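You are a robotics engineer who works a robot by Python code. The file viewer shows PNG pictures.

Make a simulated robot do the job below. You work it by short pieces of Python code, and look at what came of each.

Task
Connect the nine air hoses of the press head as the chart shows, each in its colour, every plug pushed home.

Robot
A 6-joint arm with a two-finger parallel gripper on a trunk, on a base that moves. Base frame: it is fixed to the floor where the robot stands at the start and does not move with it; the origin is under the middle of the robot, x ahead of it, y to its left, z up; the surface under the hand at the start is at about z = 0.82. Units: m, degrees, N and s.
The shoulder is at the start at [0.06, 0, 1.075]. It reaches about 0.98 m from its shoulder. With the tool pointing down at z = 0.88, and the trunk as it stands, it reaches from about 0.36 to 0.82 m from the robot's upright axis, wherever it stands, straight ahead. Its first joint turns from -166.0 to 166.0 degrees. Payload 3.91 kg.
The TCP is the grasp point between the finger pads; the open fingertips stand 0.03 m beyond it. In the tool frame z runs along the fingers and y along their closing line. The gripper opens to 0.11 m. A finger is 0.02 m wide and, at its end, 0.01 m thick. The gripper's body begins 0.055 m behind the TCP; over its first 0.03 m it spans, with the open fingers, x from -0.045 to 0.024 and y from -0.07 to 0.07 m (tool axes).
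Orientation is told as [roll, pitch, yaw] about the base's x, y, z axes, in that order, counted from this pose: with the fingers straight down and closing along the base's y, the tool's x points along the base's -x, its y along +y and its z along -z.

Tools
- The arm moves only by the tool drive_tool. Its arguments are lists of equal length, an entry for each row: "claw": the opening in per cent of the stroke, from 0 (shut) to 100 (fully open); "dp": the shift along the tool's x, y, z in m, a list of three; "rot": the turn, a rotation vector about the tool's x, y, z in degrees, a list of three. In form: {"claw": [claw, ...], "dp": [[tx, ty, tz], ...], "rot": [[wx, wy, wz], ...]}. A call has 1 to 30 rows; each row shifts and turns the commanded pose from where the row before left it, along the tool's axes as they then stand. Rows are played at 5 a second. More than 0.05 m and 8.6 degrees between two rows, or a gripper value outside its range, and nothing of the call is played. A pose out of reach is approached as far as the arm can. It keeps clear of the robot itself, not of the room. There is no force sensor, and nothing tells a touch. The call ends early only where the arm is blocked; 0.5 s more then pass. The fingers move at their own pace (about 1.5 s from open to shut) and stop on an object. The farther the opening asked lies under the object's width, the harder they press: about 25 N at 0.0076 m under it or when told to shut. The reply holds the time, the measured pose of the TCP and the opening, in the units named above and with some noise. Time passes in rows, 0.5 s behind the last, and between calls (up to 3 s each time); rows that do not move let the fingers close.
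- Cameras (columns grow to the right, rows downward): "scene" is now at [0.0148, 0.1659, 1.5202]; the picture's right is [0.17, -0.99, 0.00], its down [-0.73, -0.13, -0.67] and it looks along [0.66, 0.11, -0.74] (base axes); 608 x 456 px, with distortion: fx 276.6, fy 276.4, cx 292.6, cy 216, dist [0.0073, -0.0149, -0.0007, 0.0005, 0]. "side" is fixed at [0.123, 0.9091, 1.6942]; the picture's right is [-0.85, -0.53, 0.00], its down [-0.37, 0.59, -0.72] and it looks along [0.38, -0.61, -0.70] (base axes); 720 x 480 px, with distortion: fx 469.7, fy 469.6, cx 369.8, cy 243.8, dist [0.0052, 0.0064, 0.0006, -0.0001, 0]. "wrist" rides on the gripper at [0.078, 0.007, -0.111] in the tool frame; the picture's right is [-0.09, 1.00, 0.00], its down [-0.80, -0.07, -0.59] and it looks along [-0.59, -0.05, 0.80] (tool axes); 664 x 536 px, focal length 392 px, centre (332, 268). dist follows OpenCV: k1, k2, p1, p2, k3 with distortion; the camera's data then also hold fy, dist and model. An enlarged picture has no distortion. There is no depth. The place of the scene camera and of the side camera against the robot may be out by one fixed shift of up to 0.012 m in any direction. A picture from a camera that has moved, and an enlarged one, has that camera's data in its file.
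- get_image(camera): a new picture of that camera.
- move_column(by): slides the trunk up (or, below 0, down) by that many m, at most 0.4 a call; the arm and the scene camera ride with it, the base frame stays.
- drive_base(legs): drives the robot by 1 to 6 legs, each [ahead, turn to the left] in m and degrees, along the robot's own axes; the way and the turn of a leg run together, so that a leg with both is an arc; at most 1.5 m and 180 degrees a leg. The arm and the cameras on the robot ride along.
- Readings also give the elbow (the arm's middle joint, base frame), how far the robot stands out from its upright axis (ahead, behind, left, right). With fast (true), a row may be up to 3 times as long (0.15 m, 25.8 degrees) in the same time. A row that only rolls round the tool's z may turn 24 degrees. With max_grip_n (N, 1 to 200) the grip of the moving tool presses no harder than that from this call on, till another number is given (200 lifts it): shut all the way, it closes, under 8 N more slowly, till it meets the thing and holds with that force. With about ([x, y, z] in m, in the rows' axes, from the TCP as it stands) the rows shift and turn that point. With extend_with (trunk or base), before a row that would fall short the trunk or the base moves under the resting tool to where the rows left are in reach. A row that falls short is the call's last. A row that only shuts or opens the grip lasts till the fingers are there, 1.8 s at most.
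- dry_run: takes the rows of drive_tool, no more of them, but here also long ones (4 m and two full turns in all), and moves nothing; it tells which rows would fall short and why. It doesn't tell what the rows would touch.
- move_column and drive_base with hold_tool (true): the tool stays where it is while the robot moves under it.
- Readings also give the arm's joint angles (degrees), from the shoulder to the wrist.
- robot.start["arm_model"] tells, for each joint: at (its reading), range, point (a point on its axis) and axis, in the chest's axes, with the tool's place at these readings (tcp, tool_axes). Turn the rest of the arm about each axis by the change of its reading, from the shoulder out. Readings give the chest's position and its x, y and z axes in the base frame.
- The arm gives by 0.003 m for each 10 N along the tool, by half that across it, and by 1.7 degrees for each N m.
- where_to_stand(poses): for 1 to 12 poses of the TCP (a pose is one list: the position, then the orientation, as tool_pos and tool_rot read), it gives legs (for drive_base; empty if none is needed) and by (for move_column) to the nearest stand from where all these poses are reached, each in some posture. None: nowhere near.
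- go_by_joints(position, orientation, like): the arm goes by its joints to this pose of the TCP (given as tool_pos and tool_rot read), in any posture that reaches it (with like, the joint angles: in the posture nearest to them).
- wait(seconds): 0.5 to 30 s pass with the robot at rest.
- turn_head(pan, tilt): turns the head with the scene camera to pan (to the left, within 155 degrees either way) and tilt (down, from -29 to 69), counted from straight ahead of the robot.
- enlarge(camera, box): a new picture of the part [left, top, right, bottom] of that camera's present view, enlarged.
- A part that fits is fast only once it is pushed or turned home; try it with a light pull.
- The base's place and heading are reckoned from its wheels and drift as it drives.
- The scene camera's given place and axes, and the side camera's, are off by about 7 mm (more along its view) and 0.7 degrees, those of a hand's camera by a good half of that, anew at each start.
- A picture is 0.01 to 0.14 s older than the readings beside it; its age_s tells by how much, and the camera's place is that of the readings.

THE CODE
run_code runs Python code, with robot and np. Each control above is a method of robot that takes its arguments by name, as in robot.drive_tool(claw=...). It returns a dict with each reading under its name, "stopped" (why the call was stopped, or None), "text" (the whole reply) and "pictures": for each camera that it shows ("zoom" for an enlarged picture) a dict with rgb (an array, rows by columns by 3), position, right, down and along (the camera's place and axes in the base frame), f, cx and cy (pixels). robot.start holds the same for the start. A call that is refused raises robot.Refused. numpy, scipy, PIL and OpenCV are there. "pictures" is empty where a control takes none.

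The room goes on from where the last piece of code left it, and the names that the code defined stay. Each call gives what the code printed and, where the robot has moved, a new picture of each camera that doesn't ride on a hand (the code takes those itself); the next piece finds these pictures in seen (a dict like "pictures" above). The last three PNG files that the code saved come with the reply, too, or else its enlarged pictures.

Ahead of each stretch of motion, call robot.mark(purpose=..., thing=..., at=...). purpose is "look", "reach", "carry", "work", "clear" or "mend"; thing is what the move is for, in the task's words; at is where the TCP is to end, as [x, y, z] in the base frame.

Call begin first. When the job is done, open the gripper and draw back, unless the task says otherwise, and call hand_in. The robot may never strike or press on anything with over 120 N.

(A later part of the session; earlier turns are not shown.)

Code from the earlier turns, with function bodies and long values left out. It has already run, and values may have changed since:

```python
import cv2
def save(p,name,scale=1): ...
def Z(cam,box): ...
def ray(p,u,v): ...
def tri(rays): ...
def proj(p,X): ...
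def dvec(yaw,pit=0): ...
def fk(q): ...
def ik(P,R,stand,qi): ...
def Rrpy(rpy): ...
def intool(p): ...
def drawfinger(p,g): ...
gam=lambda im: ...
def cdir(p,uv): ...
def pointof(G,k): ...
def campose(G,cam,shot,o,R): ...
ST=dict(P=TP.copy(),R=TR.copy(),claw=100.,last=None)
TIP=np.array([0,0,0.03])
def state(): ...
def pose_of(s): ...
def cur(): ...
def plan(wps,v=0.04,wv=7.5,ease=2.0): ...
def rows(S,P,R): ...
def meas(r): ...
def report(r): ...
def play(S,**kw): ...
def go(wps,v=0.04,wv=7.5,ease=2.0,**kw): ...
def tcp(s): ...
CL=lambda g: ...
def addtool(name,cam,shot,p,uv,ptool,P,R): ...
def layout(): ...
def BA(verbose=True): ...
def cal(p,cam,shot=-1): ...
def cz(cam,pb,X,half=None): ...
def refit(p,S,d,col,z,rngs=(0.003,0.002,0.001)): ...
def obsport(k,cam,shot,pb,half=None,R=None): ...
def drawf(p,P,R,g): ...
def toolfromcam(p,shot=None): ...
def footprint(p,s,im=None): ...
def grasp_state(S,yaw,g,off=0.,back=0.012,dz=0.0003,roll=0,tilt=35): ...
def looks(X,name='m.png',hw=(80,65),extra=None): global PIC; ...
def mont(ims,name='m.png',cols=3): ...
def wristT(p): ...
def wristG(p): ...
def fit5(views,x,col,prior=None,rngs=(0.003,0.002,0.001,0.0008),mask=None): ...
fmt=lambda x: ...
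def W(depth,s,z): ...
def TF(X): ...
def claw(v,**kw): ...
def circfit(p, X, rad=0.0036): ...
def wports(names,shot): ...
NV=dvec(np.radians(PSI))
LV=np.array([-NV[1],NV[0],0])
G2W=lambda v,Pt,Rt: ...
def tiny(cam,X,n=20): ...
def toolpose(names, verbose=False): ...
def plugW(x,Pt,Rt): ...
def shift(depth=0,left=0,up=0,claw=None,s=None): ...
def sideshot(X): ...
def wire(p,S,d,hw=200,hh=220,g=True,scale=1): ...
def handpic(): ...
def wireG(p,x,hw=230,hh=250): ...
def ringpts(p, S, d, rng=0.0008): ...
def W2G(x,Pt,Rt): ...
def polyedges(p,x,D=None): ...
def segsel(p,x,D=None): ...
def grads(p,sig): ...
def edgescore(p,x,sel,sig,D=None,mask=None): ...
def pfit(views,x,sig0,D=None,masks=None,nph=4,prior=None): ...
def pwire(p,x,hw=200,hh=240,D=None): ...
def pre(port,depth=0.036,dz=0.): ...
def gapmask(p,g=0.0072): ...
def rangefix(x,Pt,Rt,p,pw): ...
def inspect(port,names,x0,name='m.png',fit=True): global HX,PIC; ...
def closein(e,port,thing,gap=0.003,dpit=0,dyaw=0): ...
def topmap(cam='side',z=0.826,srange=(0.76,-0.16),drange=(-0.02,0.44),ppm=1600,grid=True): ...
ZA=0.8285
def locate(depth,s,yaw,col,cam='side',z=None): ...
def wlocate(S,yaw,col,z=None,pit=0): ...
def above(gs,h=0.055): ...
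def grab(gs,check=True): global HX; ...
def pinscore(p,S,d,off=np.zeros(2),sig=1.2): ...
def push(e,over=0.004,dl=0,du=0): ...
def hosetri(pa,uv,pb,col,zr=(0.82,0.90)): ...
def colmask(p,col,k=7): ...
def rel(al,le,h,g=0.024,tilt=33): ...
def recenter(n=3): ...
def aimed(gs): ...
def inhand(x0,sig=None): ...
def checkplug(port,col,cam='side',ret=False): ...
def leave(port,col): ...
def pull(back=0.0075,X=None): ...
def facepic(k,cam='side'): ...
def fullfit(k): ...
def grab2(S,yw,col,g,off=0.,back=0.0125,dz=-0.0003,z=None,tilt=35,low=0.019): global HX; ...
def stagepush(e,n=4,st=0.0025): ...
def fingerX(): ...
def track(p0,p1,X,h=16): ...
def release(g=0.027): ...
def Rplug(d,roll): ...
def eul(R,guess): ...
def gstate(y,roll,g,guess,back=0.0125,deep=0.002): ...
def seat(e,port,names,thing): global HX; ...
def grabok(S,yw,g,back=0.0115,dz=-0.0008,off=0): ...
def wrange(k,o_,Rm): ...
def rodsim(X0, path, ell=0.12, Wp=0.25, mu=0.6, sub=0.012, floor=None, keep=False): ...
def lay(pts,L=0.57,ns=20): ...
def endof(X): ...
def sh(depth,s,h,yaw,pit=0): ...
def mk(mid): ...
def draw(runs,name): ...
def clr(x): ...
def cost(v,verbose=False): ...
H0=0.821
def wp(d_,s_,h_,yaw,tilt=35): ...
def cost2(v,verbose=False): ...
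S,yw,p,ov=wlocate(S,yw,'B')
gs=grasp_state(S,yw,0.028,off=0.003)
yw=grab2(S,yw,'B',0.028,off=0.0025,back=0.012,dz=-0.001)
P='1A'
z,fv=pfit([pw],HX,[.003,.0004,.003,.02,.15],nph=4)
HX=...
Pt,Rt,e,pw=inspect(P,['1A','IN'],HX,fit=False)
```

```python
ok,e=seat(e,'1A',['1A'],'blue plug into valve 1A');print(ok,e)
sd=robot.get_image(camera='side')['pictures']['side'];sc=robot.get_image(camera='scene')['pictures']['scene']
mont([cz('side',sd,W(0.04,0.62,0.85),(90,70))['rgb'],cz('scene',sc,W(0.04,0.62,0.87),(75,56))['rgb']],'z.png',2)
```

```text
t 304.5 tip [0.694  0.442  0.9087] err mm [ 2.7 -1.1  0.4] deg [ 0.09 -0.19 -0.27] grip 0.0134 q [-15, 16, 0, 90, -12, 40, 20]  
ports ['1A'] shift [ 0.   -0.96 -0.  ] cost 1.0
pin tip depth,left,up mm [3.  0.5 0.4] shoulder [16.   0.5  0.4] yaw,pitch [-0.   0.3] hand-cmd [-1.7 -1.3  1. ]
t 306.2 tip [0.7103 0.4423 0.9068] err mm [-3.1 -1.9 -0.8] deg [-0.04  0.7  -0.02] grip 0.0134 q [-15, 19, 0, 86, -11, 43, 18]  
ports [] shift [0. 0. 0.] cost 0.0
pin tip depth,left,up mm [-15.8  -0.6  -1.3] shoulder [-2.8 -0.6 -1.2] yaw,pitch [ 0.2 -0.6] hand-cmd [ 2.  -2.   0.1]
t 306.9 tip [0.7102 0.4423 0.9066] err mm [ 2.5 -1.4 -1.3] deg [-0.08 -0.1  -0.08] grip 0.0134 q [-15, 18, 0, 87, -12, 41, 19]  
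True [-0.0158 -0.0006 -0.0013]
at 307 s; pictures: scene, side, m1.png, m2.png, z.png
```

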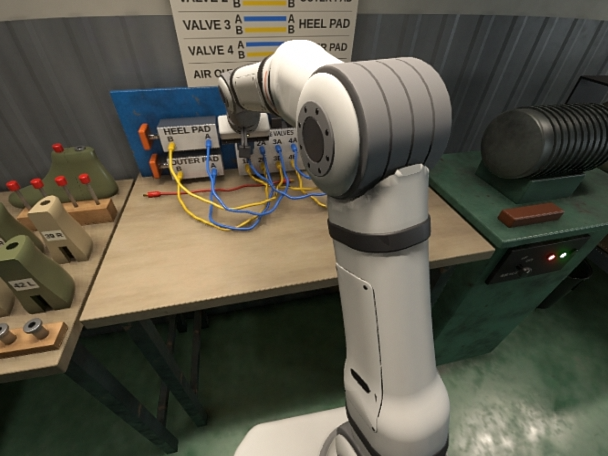

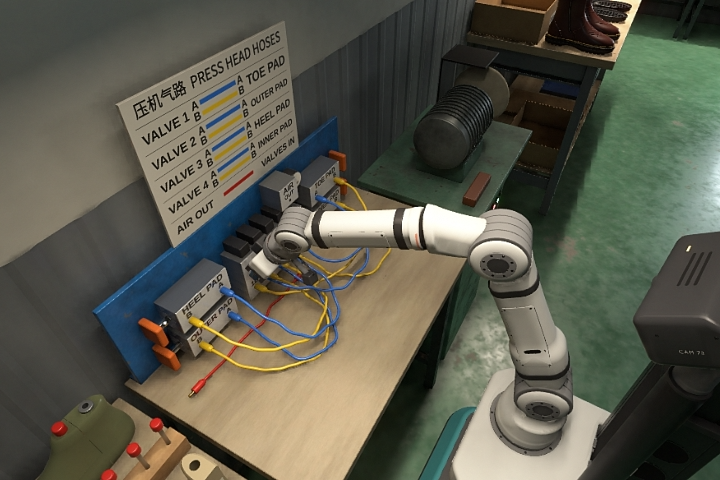

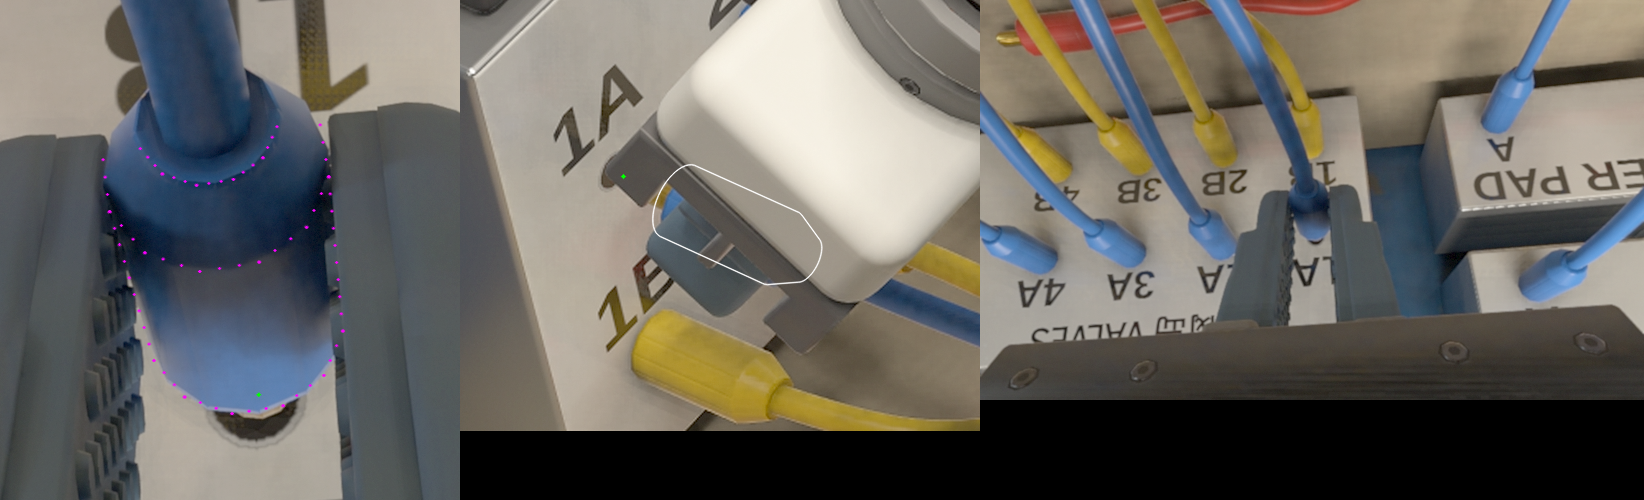

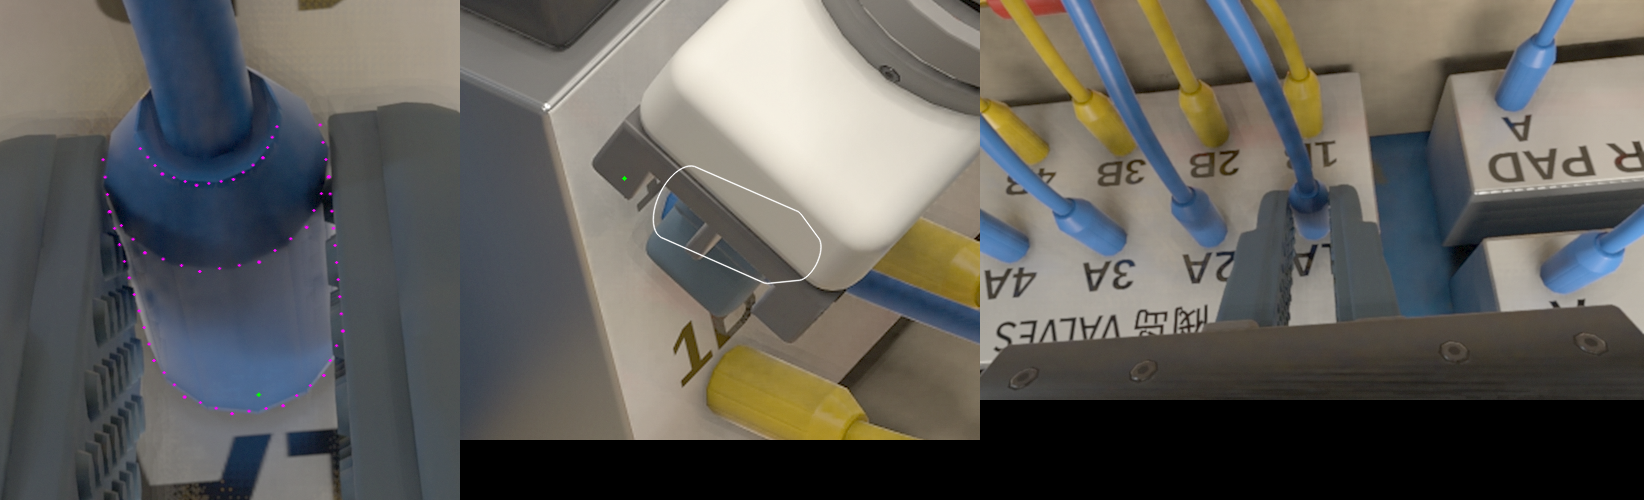

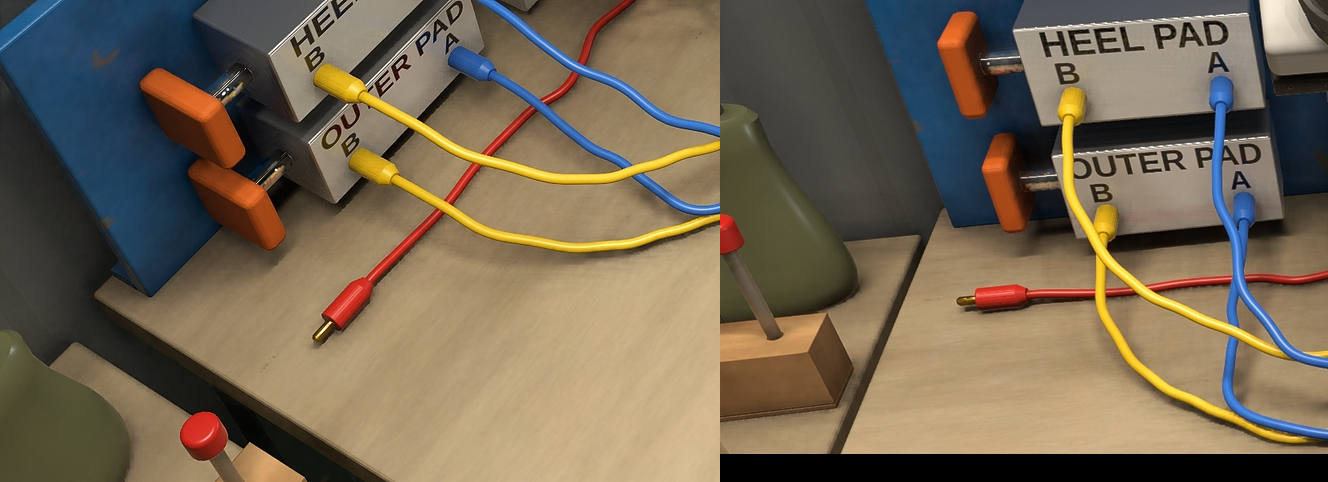

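```python
sd=robot.get_image(camera='side')['pictures']['side'];sc=robot.get_image(camera='scene')['pictures']['scene']
A_=cz('side',sd,W(-0.02,0.645,0.90),(50,50));B_=cz('scene',sc,W(-0.02,0.645,0.90),(36,36))
A2=cz('side',sd,W(0.08,0.80,0.85),(110,80));B2_=cz('scene',sc,W(0.08,0.80,0.87),(85,70))
def gridim(p):
    im=gam(p['rgb']).copy();H,Wd=im.shape[:2]
    for u in range(0,Wd,50): cv2.line(im,(u,0),(u,6),(255,255,255),1);cv2.putText(im,str(u),(u+2,16),0,0.35,(255,255,255),1)
    for v in range(0,H,50): cv2.line(im,(0,v),(6,v),(255,255,255),1);cv2.putText(im,str(v),(8,v+4),0,0.35,(255,255,255),1)
    return im
print([p['rgb'].shape for p in(A_,B_,A2,B2_)])
mont([gridim(A_),gridim(B_)],'m.png',2);mont([gridim(A2),gridim(B2_)],'m1.png',2)
S,yw,p,f=locate(0.047,0.648,92,'R')
print(robot.start['arm_model'])
```

```text
[(482, 720, 3), (454, 608, 3), (482, 720, 3), (454, 608, 3)]
located [0.0472 0.6604 0.8285] 92.5
{'at': [-40.88, -2.71, 0.0, 110.87, 0.0, 71.84, 40.87], 'range': [[-164.0, 164.0], [-84.0, 118.0], [0.0, 0.0], [2.0, 147.0], [-164.0, 164.0], [-115.0, 115.0], [-172.0, 172.0]], 'point': [[0.06, 0.0, -0.1598], [0.06, 0.0, 0.0002], [0.0557, -0.0038, 0.12], [0.0742, 0.0123, 0.4015], [0.1682, 0.0936, 0.4005], [0.3489, 0.25, 0.3221], [0.3489, 0.2501, 0.2521]], 'axis': [[0.0, 0.0, -1.0], [-0.6544, 0.7561, 0.0], [0.0, 0.0, 0.0], [-0.6544, 0.7561, 0.0], [0.7185, 0.6219, -0.3116], [-0.6544, 0.7561, 0.0], [0.0001, 0.0, -1.0]], 'slides': [False, False, False, False, False, False, False], 'tcp': [0.3489, 0.2501, 0.1171], 'tool_axes': [[-1.0, -0.0001, -0.0001], [-0.0001, 1.0, 0.0], [0.0001, 0.0, -1.0]]}
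at 307 s; pictures: m.png, m1.png
```

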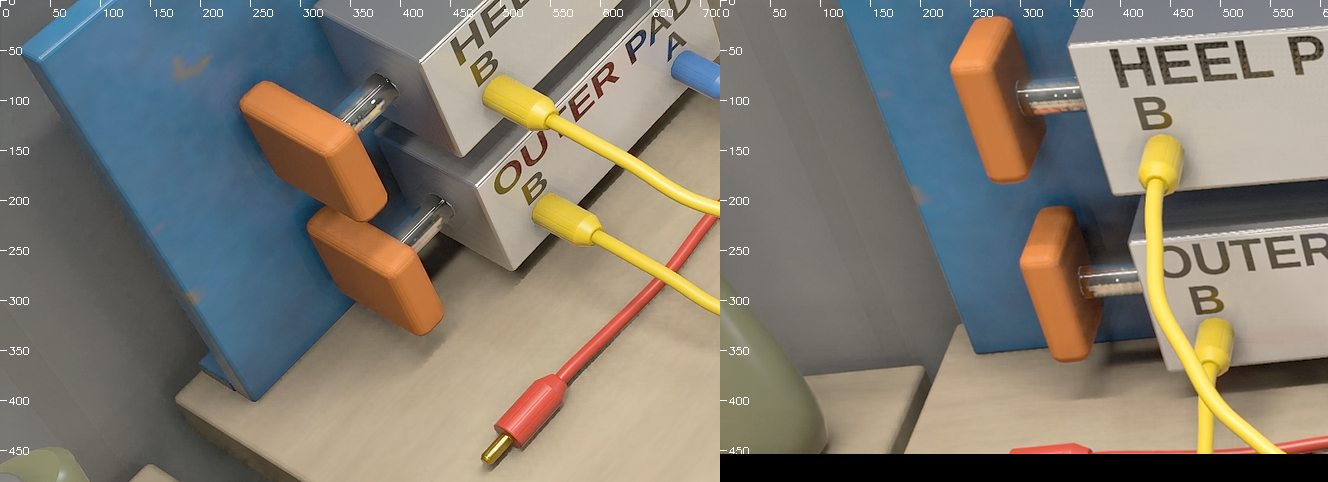

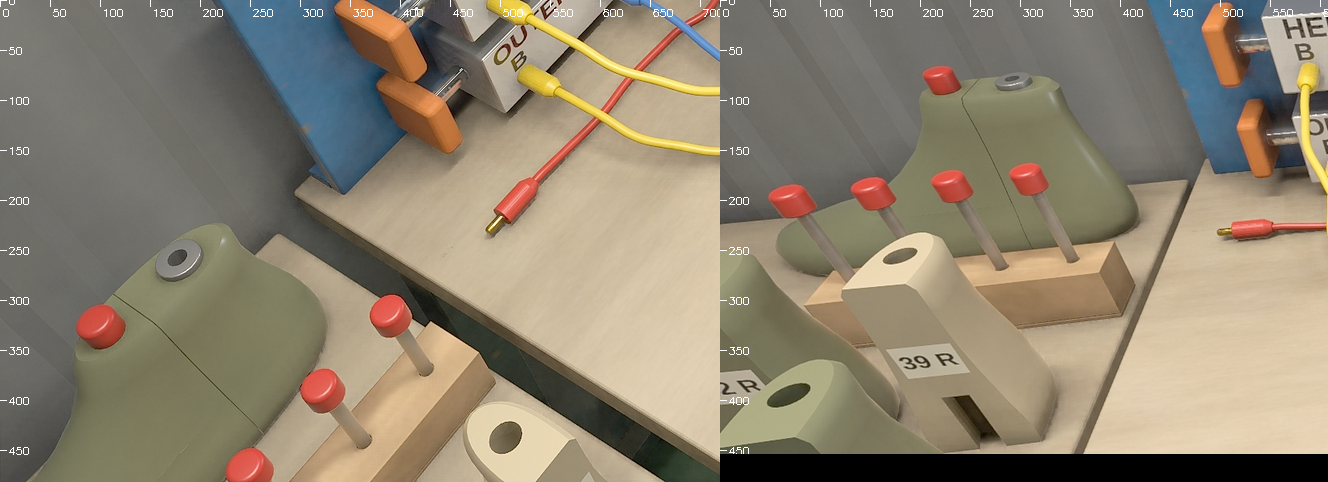

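```python
def T2(pa,a,pb,b):
    X,r=tri([ray(pa,*a),ray(pb,*b)]);t=TF(X);return np.round([t[0],t[1],t[2]-H0],3),round(max(r)*1000,1)
print('heel pad top front left',T2(A_,(333,152),B_,(236,62)),'bottom front left',T2(A_,(367,221),B_,(272,182)))
print('heel pad top back left',T2(A_,(242,102),B_,(258,17)))
print('outer pad top front left',T2(A_,(398,275),B_,(302,262)))
print('heel block top front left',T2(A_,(420,65),B_,(349,43)))
print('knob1',T2(A2,(390,310),B2_,(307,171)),'knob2',T2(A2,(322,384),B2_,(231,178)))
print('green last ring',T2(A2,(178,258),B2_,(293,78)),'cream last hole',T2(A2,(505,437),B2_,(180,256)))
print('wood block corner',T2(A2,(481,353),B2_,(384,262)))
def handwire(p,s,im=None,colr=(0,255,255)):
    P,R=pose_of(s);g=s[6]/100*0.11;im=gam(p['rgb']).copy() if im is None else im
    def box(x0,x1,y0,y1,z0,z1):
        V=np.array([[x,y,z] for x in(x0,x1) for y in(y0,y1) for z in(z0,z1)]);q=proj(p,P+V@R.T)
        for i in range(8):
            for b in(1,2,4):
                if not i&b: cv2.line(im,tuple(int(v) for v in q[i]),tuple(int(v) for v in q[i|b]),colr,1,cv2.LINE_AA)
    box(-.01,.01,g/2,g/2+.01,-.055,.03);box(-.01,.01,-g/2-.01,-g/2,-.055,.03);box(-.045,.024,-.07,.07,-.085,-.055);box(.06,.096,-.012,.026,-.13,-.095)
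    return im
# check the outline against the hand as it stands
pz=cz('side',sd,state()+[0,0,0.08],(75,60));pz2=cz('scene',sc,state()+[0,0,0.08],(60,50))
mont([handwire(pz,cur()),handwire(pz2,cur())],'m.png',2)
```

```text
heel pad top front left (array([-0.005,  0.645,  0.156]), np.float64(1.3)) bottom front left (array([-0.006,  0.646,  0.107]), np.float64(0.5))
heel pad top back left (array([-0.053,  0.646,  0.156]), np.float64(0.6))
outer pad top front left (array([-0.003,  0.646,  0.072]), np.float64(0.5))
heel block top front left (array([-0.001,  0.602,  0.162]), np.float64(0.8))
knob1 (array([0.09 , 0.759, 0.1  ]), np.float64(0.5)) knob2 (array([0.089, 0.806, 0.099]), np.float64(0.5))
green last ring (array([-0.026,  0.798,  0.118]), np.float64(0.4)) cream last hole (array([0.203, 0.782, 0.113]), np.float64(0.2))
wood block corner (array([0.109, 0.735, 0.027]), np.float64(4.4))
at 307 s; pictures: m.png
```

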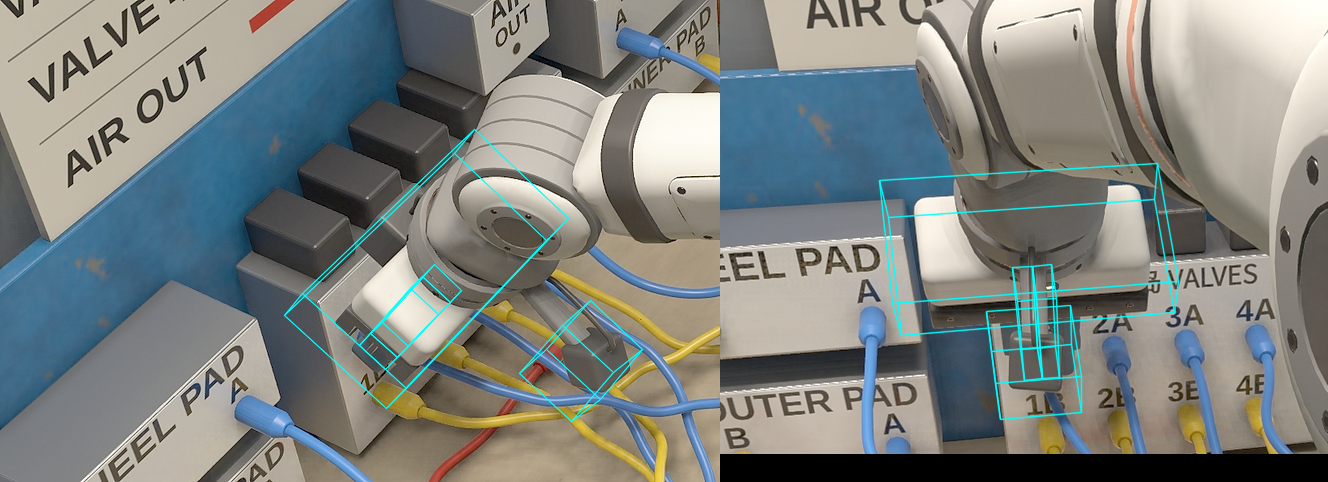

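```python
gs=grasp_state(S,yw,0.075,off=0.026,back=0.012,dz=-0.0035,tilt=-8)
def wq(d_,s_,h_,yaw,tilt,g): return [*W(d_,s_,H0+h_),yaw,tilt,0,CL(g)]
Wk=[shift(0.012,0,0.025,claw=CL(0.027)),shift(0.05,0.01,0.08,claw=CL(0.027)),wq(0.11,0.53,0.195,48,15,0.05),wq(0.095,0.645,0.14,88,-5,0.075),above(gs,0.05)]
chk=[list(w_) for w_ in Wk]+[gs,wq(0.18,0.665,0.03,112,-2,0),wq(0.30,0.675,0.006,134,3,0),wq(0.30,0.675,0.007,134,35,0)]
a_,_,_=rows(plan(chk,0.08,15,1),ST['P'],ST['R']);r=robot.dry_run(**a_);print(r['text'][:600])
pz=cz('side',sd,gs[:3]+[0,0,0.06],(100,80));pz2=cz('scene',sc,gs[:3]+[0,0,0.08],(75,60))
mont([handwire(pz,gs),handwire(pz2,gs)],'z.png',2)
if 'every row is in reach' in r['text']:
    leave('valve 1A','blue')
    robot.mark(purpose='reach',thing='red hose, left plug',at=tcp(gs))
    go(Wk,v=0.04,ease=2.5)
    S,yw,p,ov=wlocate(S,yw,'R');gs=grasp_state(S,yw,0.075,off=0.026,back=0.012,dz=-0.0035,tilt=-8)
    pb=robot.get_image(camera='wrist')['pictures']['wrist']
    mont([footprint(cz('wrist',pb,gs[:3],(200,160)),gs),ov,checkplug('1A','B')],'m.png')
```

```text
would fall short: row 8, 9, 10 (row 8: joint 5 at its end (1 is at the shoulder); short by 0.043 m and 13.0 degrees; another posture of the arm reaches the last pose; with extend_with the robot looks for a place from which the rows are in reach)
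at 307 s; pictures: scene, side, z.png
```

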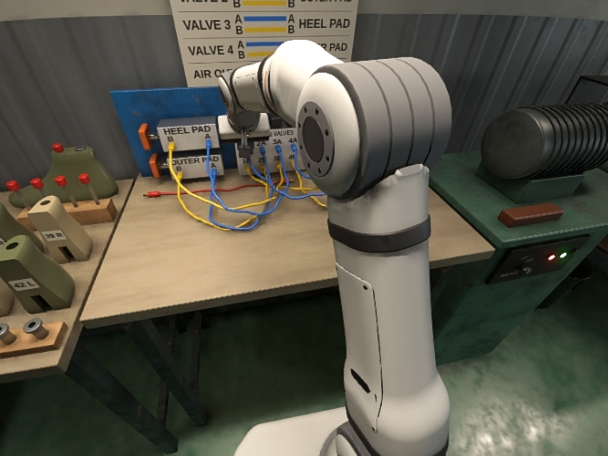

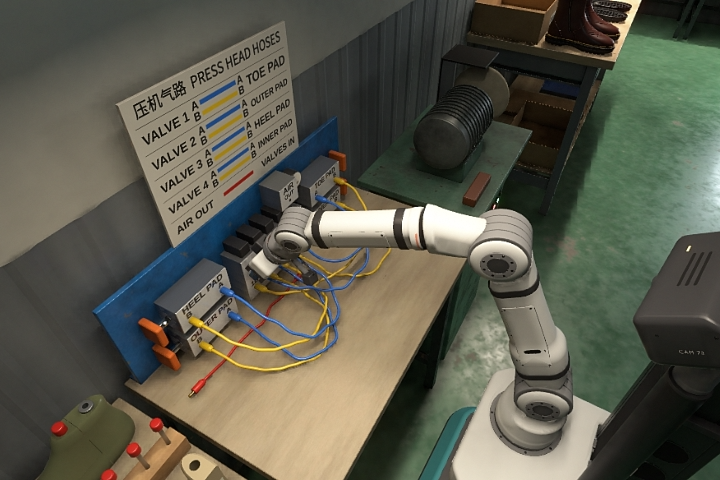

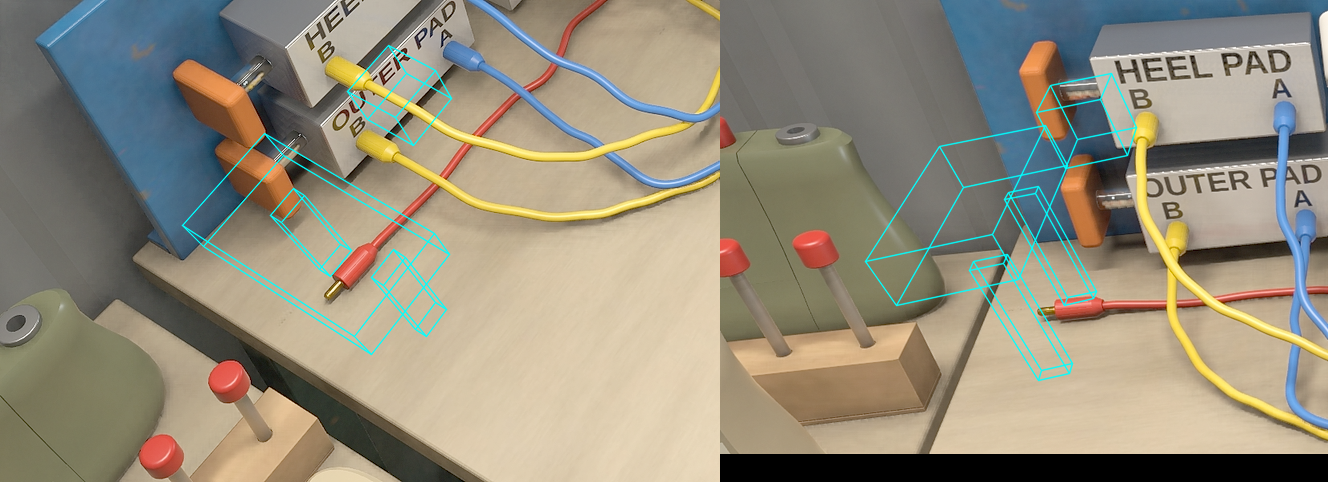

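```python
L=ST['last']
Lq=np.array(L['joint angles'])[[0,1,3,4,5,6]];STAND=(0.0087,0.2839,1.5,0.7917)
def qof(s,qi=None,dz=0):
    q,err=ik(*pose_of(s),(STAND[0],STAND[1],STAND[2],STAND[3]+dz),Lq if qi is None else qi);return np.round(q),round(err,3)
print('now',qof(cur()),Lq)
qi=np.array([-30,30,70,0,90,-60.])
for h in(0,0.05,0.10,0.14):
    for roll in(0,-8,8):
        s=above(gs,h);s[5]=roll;print(h,roll,qof(s,qi),'z axis in table frame',np.round([-pose_of(s)[1][:,2]@NV,pose_of(s)[1][:,2]@LV],2))
for w_ in(wq(0.11,0.53,0.195,48,15,0.05),wq(0.11,0.55,0.18,48,25,0.05),wq(0.18,0.665,0.03,112,-2,0),wq(0.30,0.675,0.006,134,3,0),wq(0.30,0.675,0.007,134,35,0),wq(0.30,0.675,0.38,100,50,0),wq(0.25,0.5,0.38,40,50,0)): print(np.round(w_,2),qof(w_,qi))
print('AO',[ (t,qof(np.r_[pre('AO',0.012)[:4],t,0,0],Lq)) for t in(10,20,35)])
```

```text
now (array([-15.,  18.,  87., -11.,  41.,  19.]), np.float64(0.0)) [-15.   18.2  86.8 -11.5  41.2  19.3]
0 0 (array([-36.,  54.,  32.,  -7.,  98., -55.]), np.float64(0.0)) z axis in table frame [ 0.   -0.14]
0 -8 (array([-38.,  46.,  47., -11.,  85., -52.]), np.float64(0.0)) z axis in table frame [-0.14 -0.14]
0 8 (array([-35.,  65.,  11.,  -2., 113., -57.]), np.float64(0.042)) z axis in table frame [ 0.14 -0.14]
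0.05 0 (array([-36.,  61.,  11.,  -7., 112., -57.]), np.float64(0.022)) z axis in table frame [ 0.   -0.14]
0.05 -8 (array([-38.,  48.,  37., -11.,  94., -53.]), np.float64(0.0)) z axis in table frame [-0.14 -0.14]
0.05 8 (array([-35.,  61.,  11.,  -3., 115., -58.]), np.float64(0.111)) z axis in table frame [ 0.14 -0.14]
0.1 0 (array([-36.,  57.,  11.,  -7., 112., -58.]), np.float64(0.102)) z axis in table frame [ 0.   -0.14]
0.1 -8 (array([-38.,  57.,  11., -12., 110., -57.]), np.float64(0.012)) z axis in table frame [-0.14 -0.14]
0.1 8 (array([-35.,  57.,  11.,  -3., 115., -58.]), np.float64(0.192)) z axis in table frame [ 0.14 -0.14]
0.14 0 (array([-37.,  54.,  11.,  -8., 112., -58.]), np.float64(0.175)) z axis in table frame [ 0.   -0.14]
0.14 -8 (array([-38.,  54.,  11., -12., 110., -57.]), np.float64(0.084)) z axis in table frame [-0.14 -0.14]
0.14 8 (array([-35.,  55.,  11.,  -3., 115., -58.]), np.float64(0.264)) z axis in table frame [ 0.14 -0.14]
[ 0.6   0.57  1.02 48.   15.    0.   45.45] (array([-24.,  23.,  58.,   6.,  85., -22.]), np.float64(0.0))
[ 0.6   0.59  1.   48.   25.    0.   45.45] (array([-25.,  17.,  71.,  10.,  69., -23.]), np.float64(0.0))
[  0.53   0.7    0.85 112.    -2.     0.     0.  ] (array([-41.,  33.,  66.,  -2.,  81., -69.]), np.float64(0.0))
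[  0.4    0.7    0.83 134.     3.     0.     0.  ] (array([-48.,  20.,  90.,   3.,  70., -85.]), np.float64(0.0))
[  0.4    0.7    0.83 134.    35.     0.     0.  ] (array([ -35.,   22.,   94.,   36.,   73., -111.]), np.float64(0.0))
[  0.4   0.7   1.2 100.   50.    0.    0. ] (array([-32.,  10.,  58.,  45.,  88., -59.]), np.float64(0.0))
[ 0.47  0.53  1.2  40.   50.    0.    0.  ] (array([-25., -12.,  82.,  12.,  61., -15.]), np.float64(0.0))
AO [(10, (array([ 2., 36., 37.,  1., 97., -4.]), np.float64(0.0))), (20, (array([ 2., 26., 56.,  2., 78., -5.]), np.float64(0.0))), (35, (array([ 3., 16., 75.,  4., 54., -6.]), np.float64(0.0)))]
at 307 s; pictures: none, as the robot has not moved
```

```python
def wq(d_,s_,h_,yaw,tilt,g,roll=0): return np.array([*W(d_,s_,H0+h_),yaw,tilt,roll,CL(g)])
gs=grasp_state(S,yw,0.075,off=0.026,back=0.012,dz=-0.003,tilt=-8,roll=-2)
ab=above(gs,0.045);ab[5]=-11
Wk=[shift(0.012,0,0.025,claw=CL(0.027)),shift(0.05,0.01,0.08,claw=CL(0.027)),wq(0.11,0.53,0.19,48,17,0.05,-10),wq(0.10,0.645,0.125,88,-4,0.075,-20),ab]
chk=[list(w_) for w_ in Wk]+[gs,wq(0.18,0.665,0.025,112,-2,0,-4),wq(0.30,0.675,0.006,134,3,0),wq(0.30,0.675,0.007,134,35,0)]
Sx=plan(chk,0.05,12,1);print(len(Sx),[qof(s,qi)[0][[2,4]].tolist() for s in Sx[4:16]])
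a_,_,_=rows(Sx,ST['P'],ST['R']);r=robot.dry_run(**a_);print(r['text'][:600])
if 'every row is in reach' in r['text']:
    leave('valve 1A','blue')
    robot.mark(purpose='reach',thing='red hose, left plug',at=tcp(gs))
    go(Wk,v=0.04,ease=2.5)
    S,yw,p,ov=wlocate(S,yw,'R');gs=grasp_state(S,yw,0.075,off=0.026,back=0.012,dz=-0.003,tilt=-8,roll=-2)
    pb=robot.get_image(camera='wrist')['pictures']['wrist']
    mont([footprint(cz('wrist',pb,gs[:3],(200,160)),gs),ov,checkplug('1A','B')],'m.png')
```

```text
21 [[76.0, 66.0], [71.0, 72.0], [64.0, 78.0], [57.0, 82.0], [53.0, 84.0], [51.0, 84.0], [50.0, 84.0], [44.0, 88.0], [38.0, 94.0], [56.0, 84.0], [69.0, 77.0], [78.0, 72.0]]
every row is in reach
t 308.0 tip [0.7113 0.4428 0.9078] err mm [ 3.6 -0.9 -0.1] deg [-0.08 -0.1  -0.08] grip 0.0265 q [-15, 18, 0, 87, -12, 41, 20]  
t 312.8 tip [0.6373 0.6875 0.8704] err mm [ 4.6 -2.6 -0.2] deg [-0.25 -0.1  -0.24] grip 0.0745 q [-38, 45, 0, 42, -13, 89, -52]  
wrist: moved by [ 1.   0.6 -0.4] yaw 92.9 -1.69 | free fit z 0.8240 pitch -0.3 -1.99
hand-cmd [ 5.6 -1.2  0.7]
1A gap at shoulder -0.2 mm (score 2.63)
at 313 s; pictures: scene, side, m.png
```

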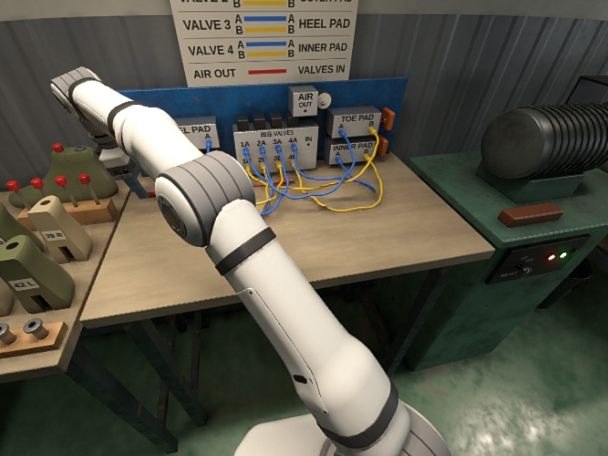

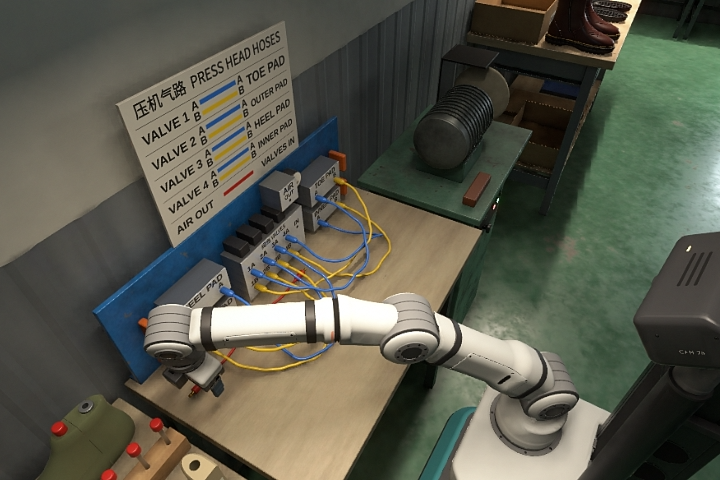

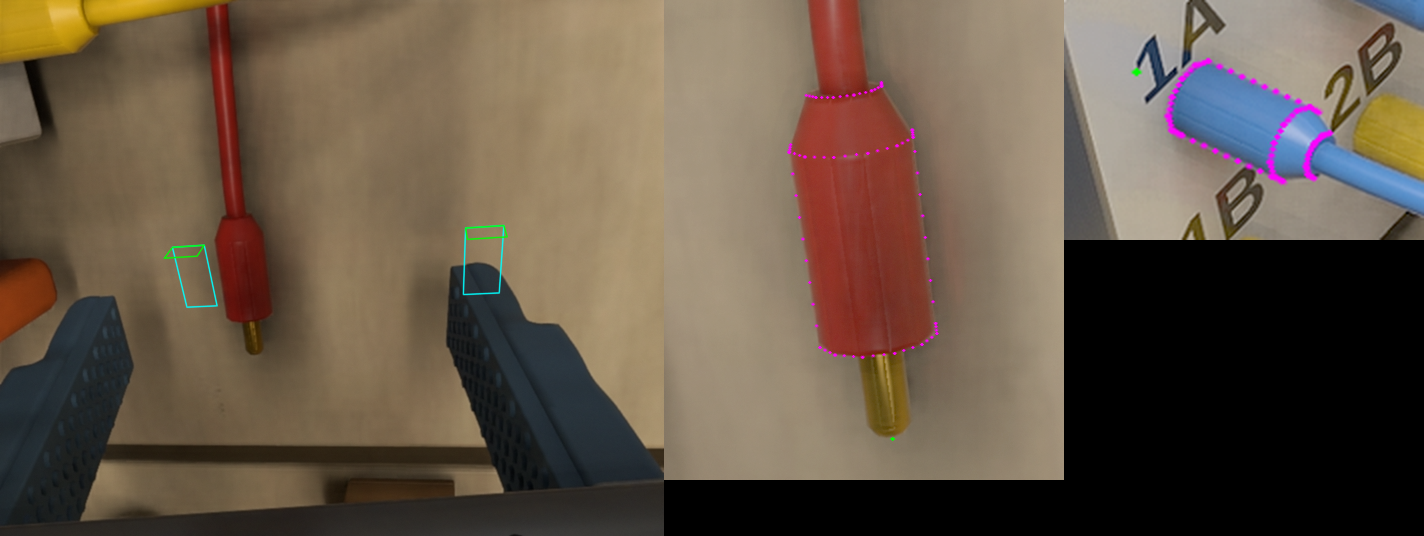

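```python
g_=gs.copy();g_[0]-=0.004;g_[1]+=0.0012
m_=above(g_,0.02);m_[5]=-6
go([m_,g_],v=0.016,ease=1.5)
pb=robot.get_image(camera='wrist')['pictures']['wrist'];Pt,Rt=toolfromcam(pb);print('tip',TF(Pt+Rt@TIP),'plug',TF(S))
sd=robot.get_image(camera='side')['pictures']['side']
mont([pb['rgb'],cz('side',sd,gs[:3]+[0,0,0.06],(80,60))['rgb']],'m.png',2)
```

```text
t 314.2 tip [0.632  0.6903 0.8251] err mm [ 2.1 -1.6  0. ] deg [ 0.01 -0.28 -0.1 ] grip 0.0745 q [-37, 51, 0, 38, -8, 94, -55]  
tip [0.0734 0.6504 0.826 ] plug [0.0462 0.6609 0.8281]
at 314 s; pictures: scene, side, m.png
```

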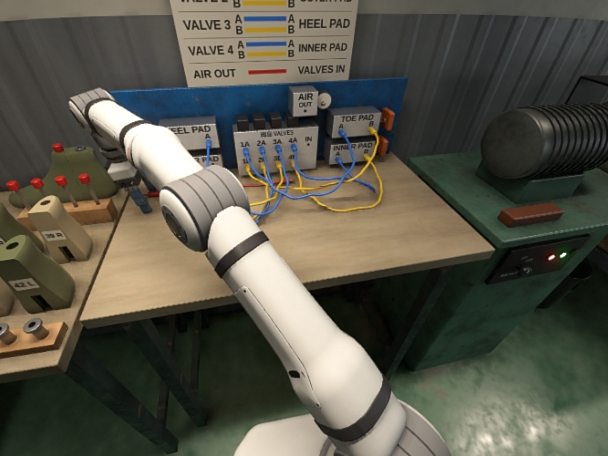

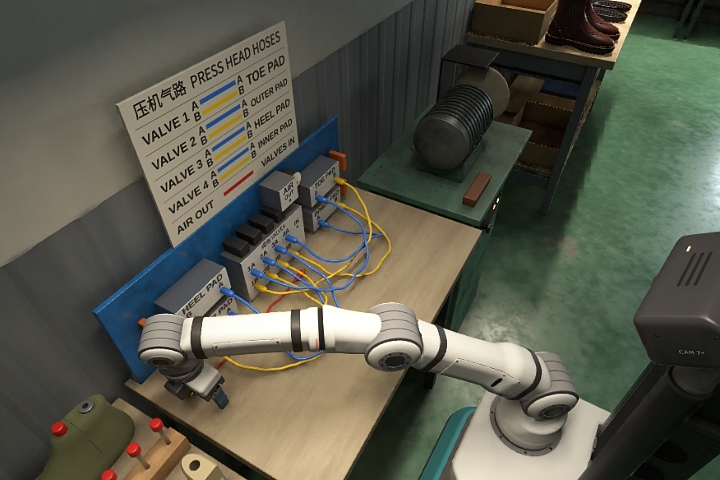

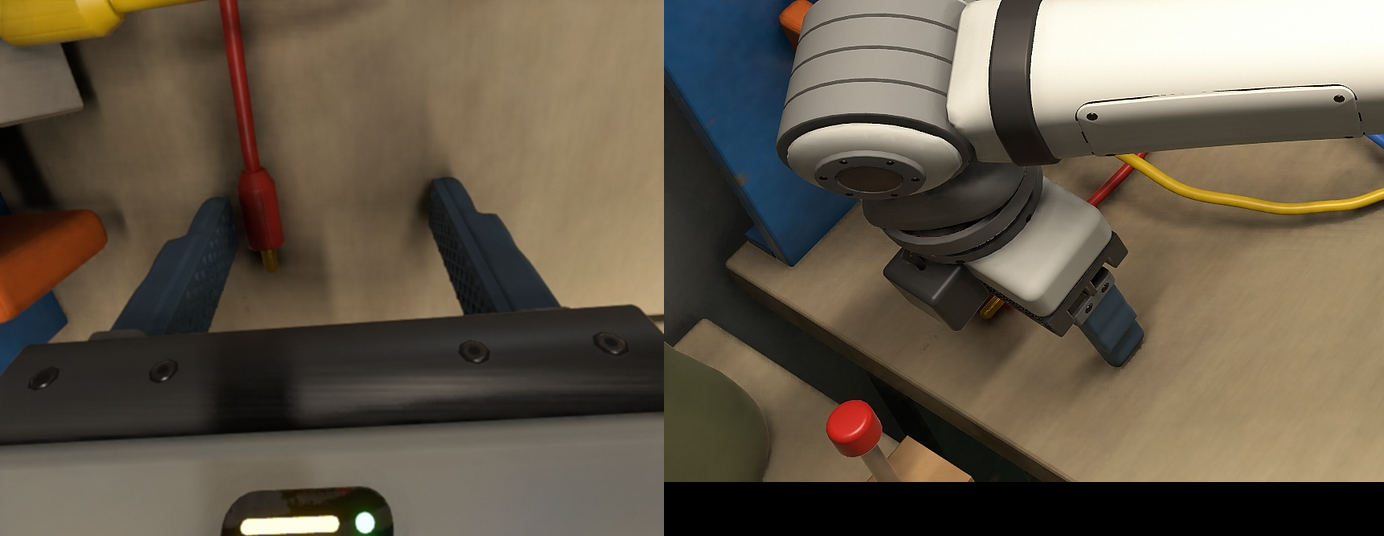

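```python
s=shift(0,-0.002,-0.0012,claw=0);c=cur();m_=(c+s)/2;m_[6]=CL(0.045)
play([m_,np.r_[s[:6],CL(0.02)]]);claw(0)
pb=robot.get_image(camera='wrist')['pictures']['wrist']
mont([pb['rgb'],gam(Z('wrist',[262,140,402,270])['rgb'])],'m.png',2)
```

```text
t 315.2 tip [0.6315 0.6886 0.8251] err mm [ 1.5 -1.3  1.2] deg [ 0.   -0.18 -0.01] grip 0.0201 q [-37, 51, 0, 39, -8, 93, -55]  
t 316.0 tip [0.6319 0.6891 0.8229] err mm [ 1.9 -0.8 -1. ] deg [ 0.   -0.18 -0.01] grip 0.0136 q [-37, 50, 0, 39, -8, 93, -55]
at 316 s; pictures: scene, side, m.png
```

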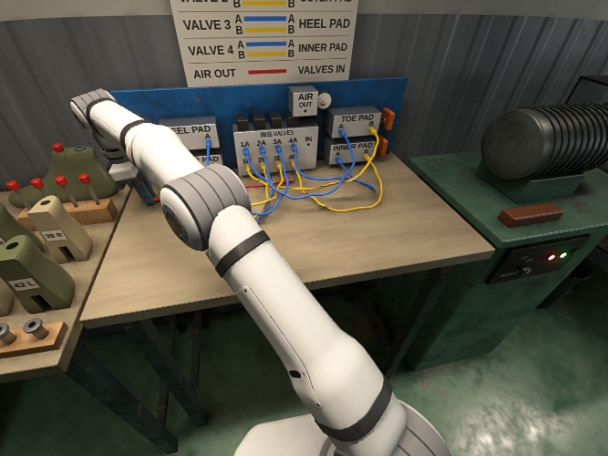

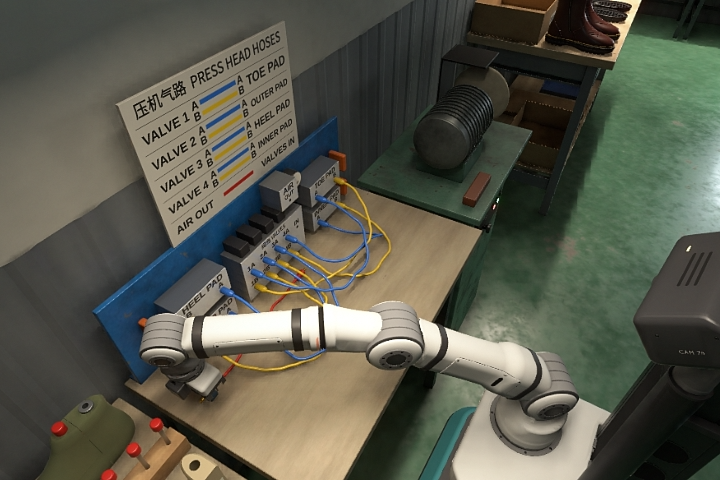

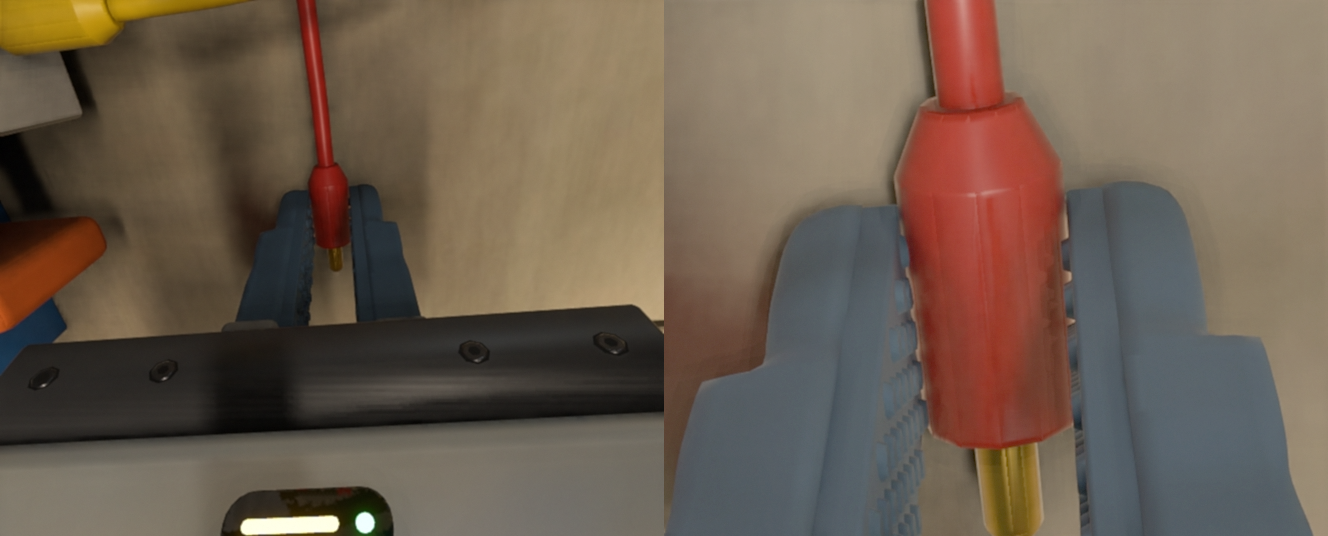

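```python
end=wq(0.32,0.672,0.0045,138,-4,0,0)
robot.mark(purpose='carry',thing='red hose, left plug into the open',at=tcp(end))
go([wq(0.095,0.655,0.02,98,-6,0,-4),wq(0.20,0.672,0.03,119,0,0,-2),wq(0.30,0.673,0.018,135,-2,0,0),end],v=0.03,ease=2)
save(topmap(),'top.png');pb=robot.get_image(camera='wrist')['pictures']['wrist'];save(pb,'w.png')
```

```text
t 318.6 tip [0.3873 0.6971 0.8253] err mm [ 2.2 -0.6 -0.2] deg [ 0.07  0.07 -0.1 ] grip 0.0136 q [-53, 18, 0, 93, -4, 69, -82]
at 319 s; pictures: scene, side, top.png, w.png
```

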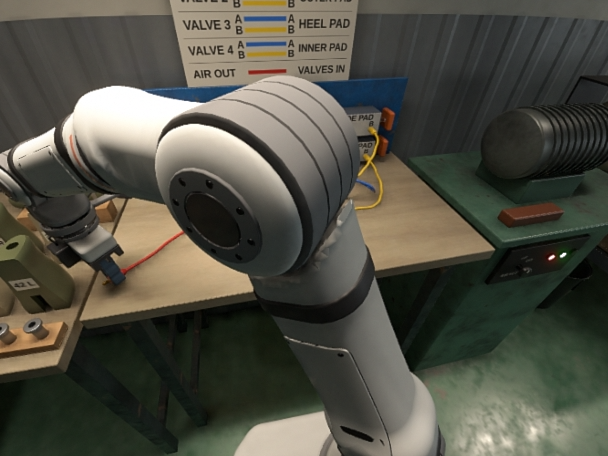

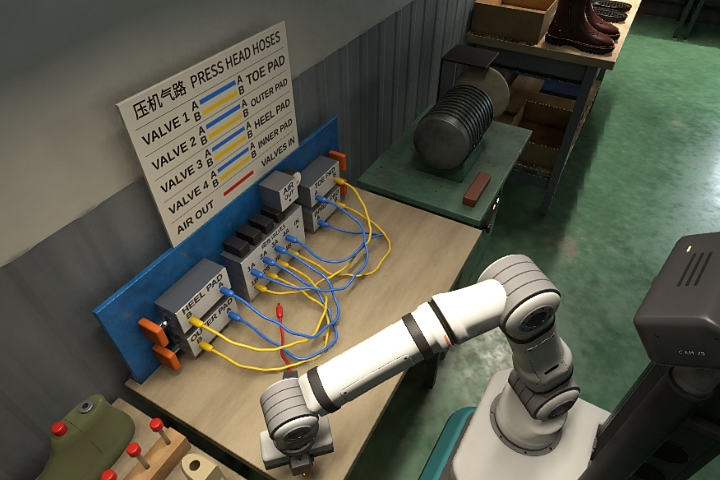

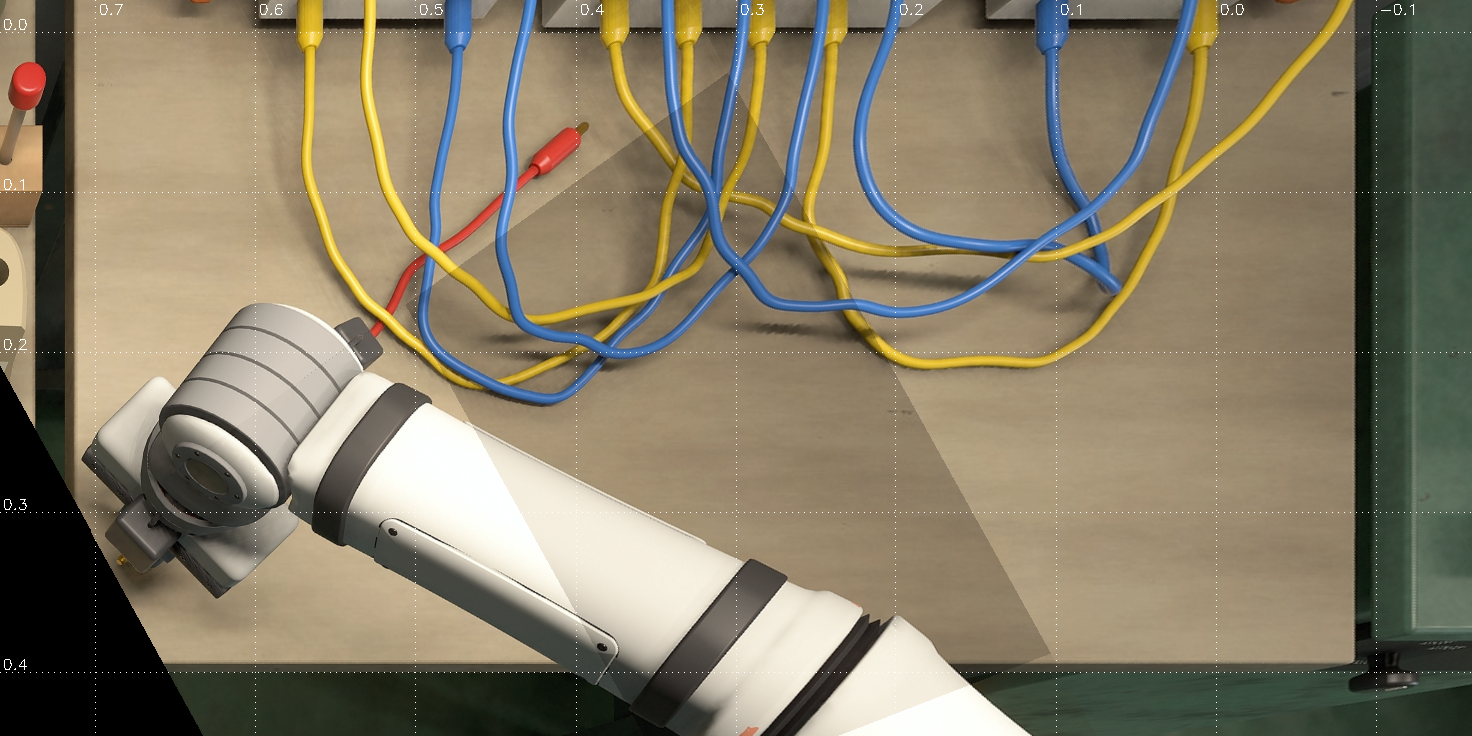

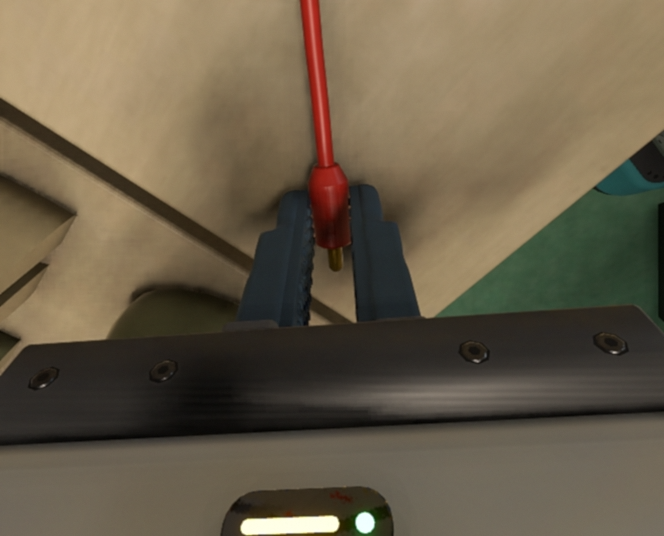

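```python
c=cur();S=np.r_[c[:2]+[0.002,-0.0006]+0.0115*dvec(np.radians(138))[:2],ZA];yw=138
gs=grasp_state(S,yw,0.034)
robot.mark(purpose='reach',thing='red hose, plug for valves in',at=tcp(gs))
o_=c.copy();o_[6]=CL(0.034);play([o_,o_])
m_=above(gs,0.012);m_[4]=14
go([m_,above(gs,0.02)],v=0.03,wv=8,ease=1.2)
S,yw,p,ov=wlocate(S,yw,'R');gs=grasp_state(S,yw,0.034)
mont([footprint(p,gs),ov],'m.png')
```

```text
t 319.5 tip [0.3873 0.6973 0.8251] err mm [ 2.2 -0.4 -0.4] deg [ 0.07  0.07 -0.1 ] grip 0.0339 q [-53, 18, 0, 93, -4, 69, -82]  
t 321.4 tip [0.3918 0.6962 0.8493] err mm [ 4.3 -0.7  0.4] deg [0.19 0.09 0.04] grip 0.0339 q [-36, 20, 0, 93, 36, 77, -112]  
wrist: moved by [ 1.8 -1.9 -1. ] yaw 138.7 -2.21 | free fit z 0.8267 pitch -0.1 -2.16
hand-cmd [ 3.2 -1.8  0.2]
at 321 s; pictures: scene, side, m.png
```

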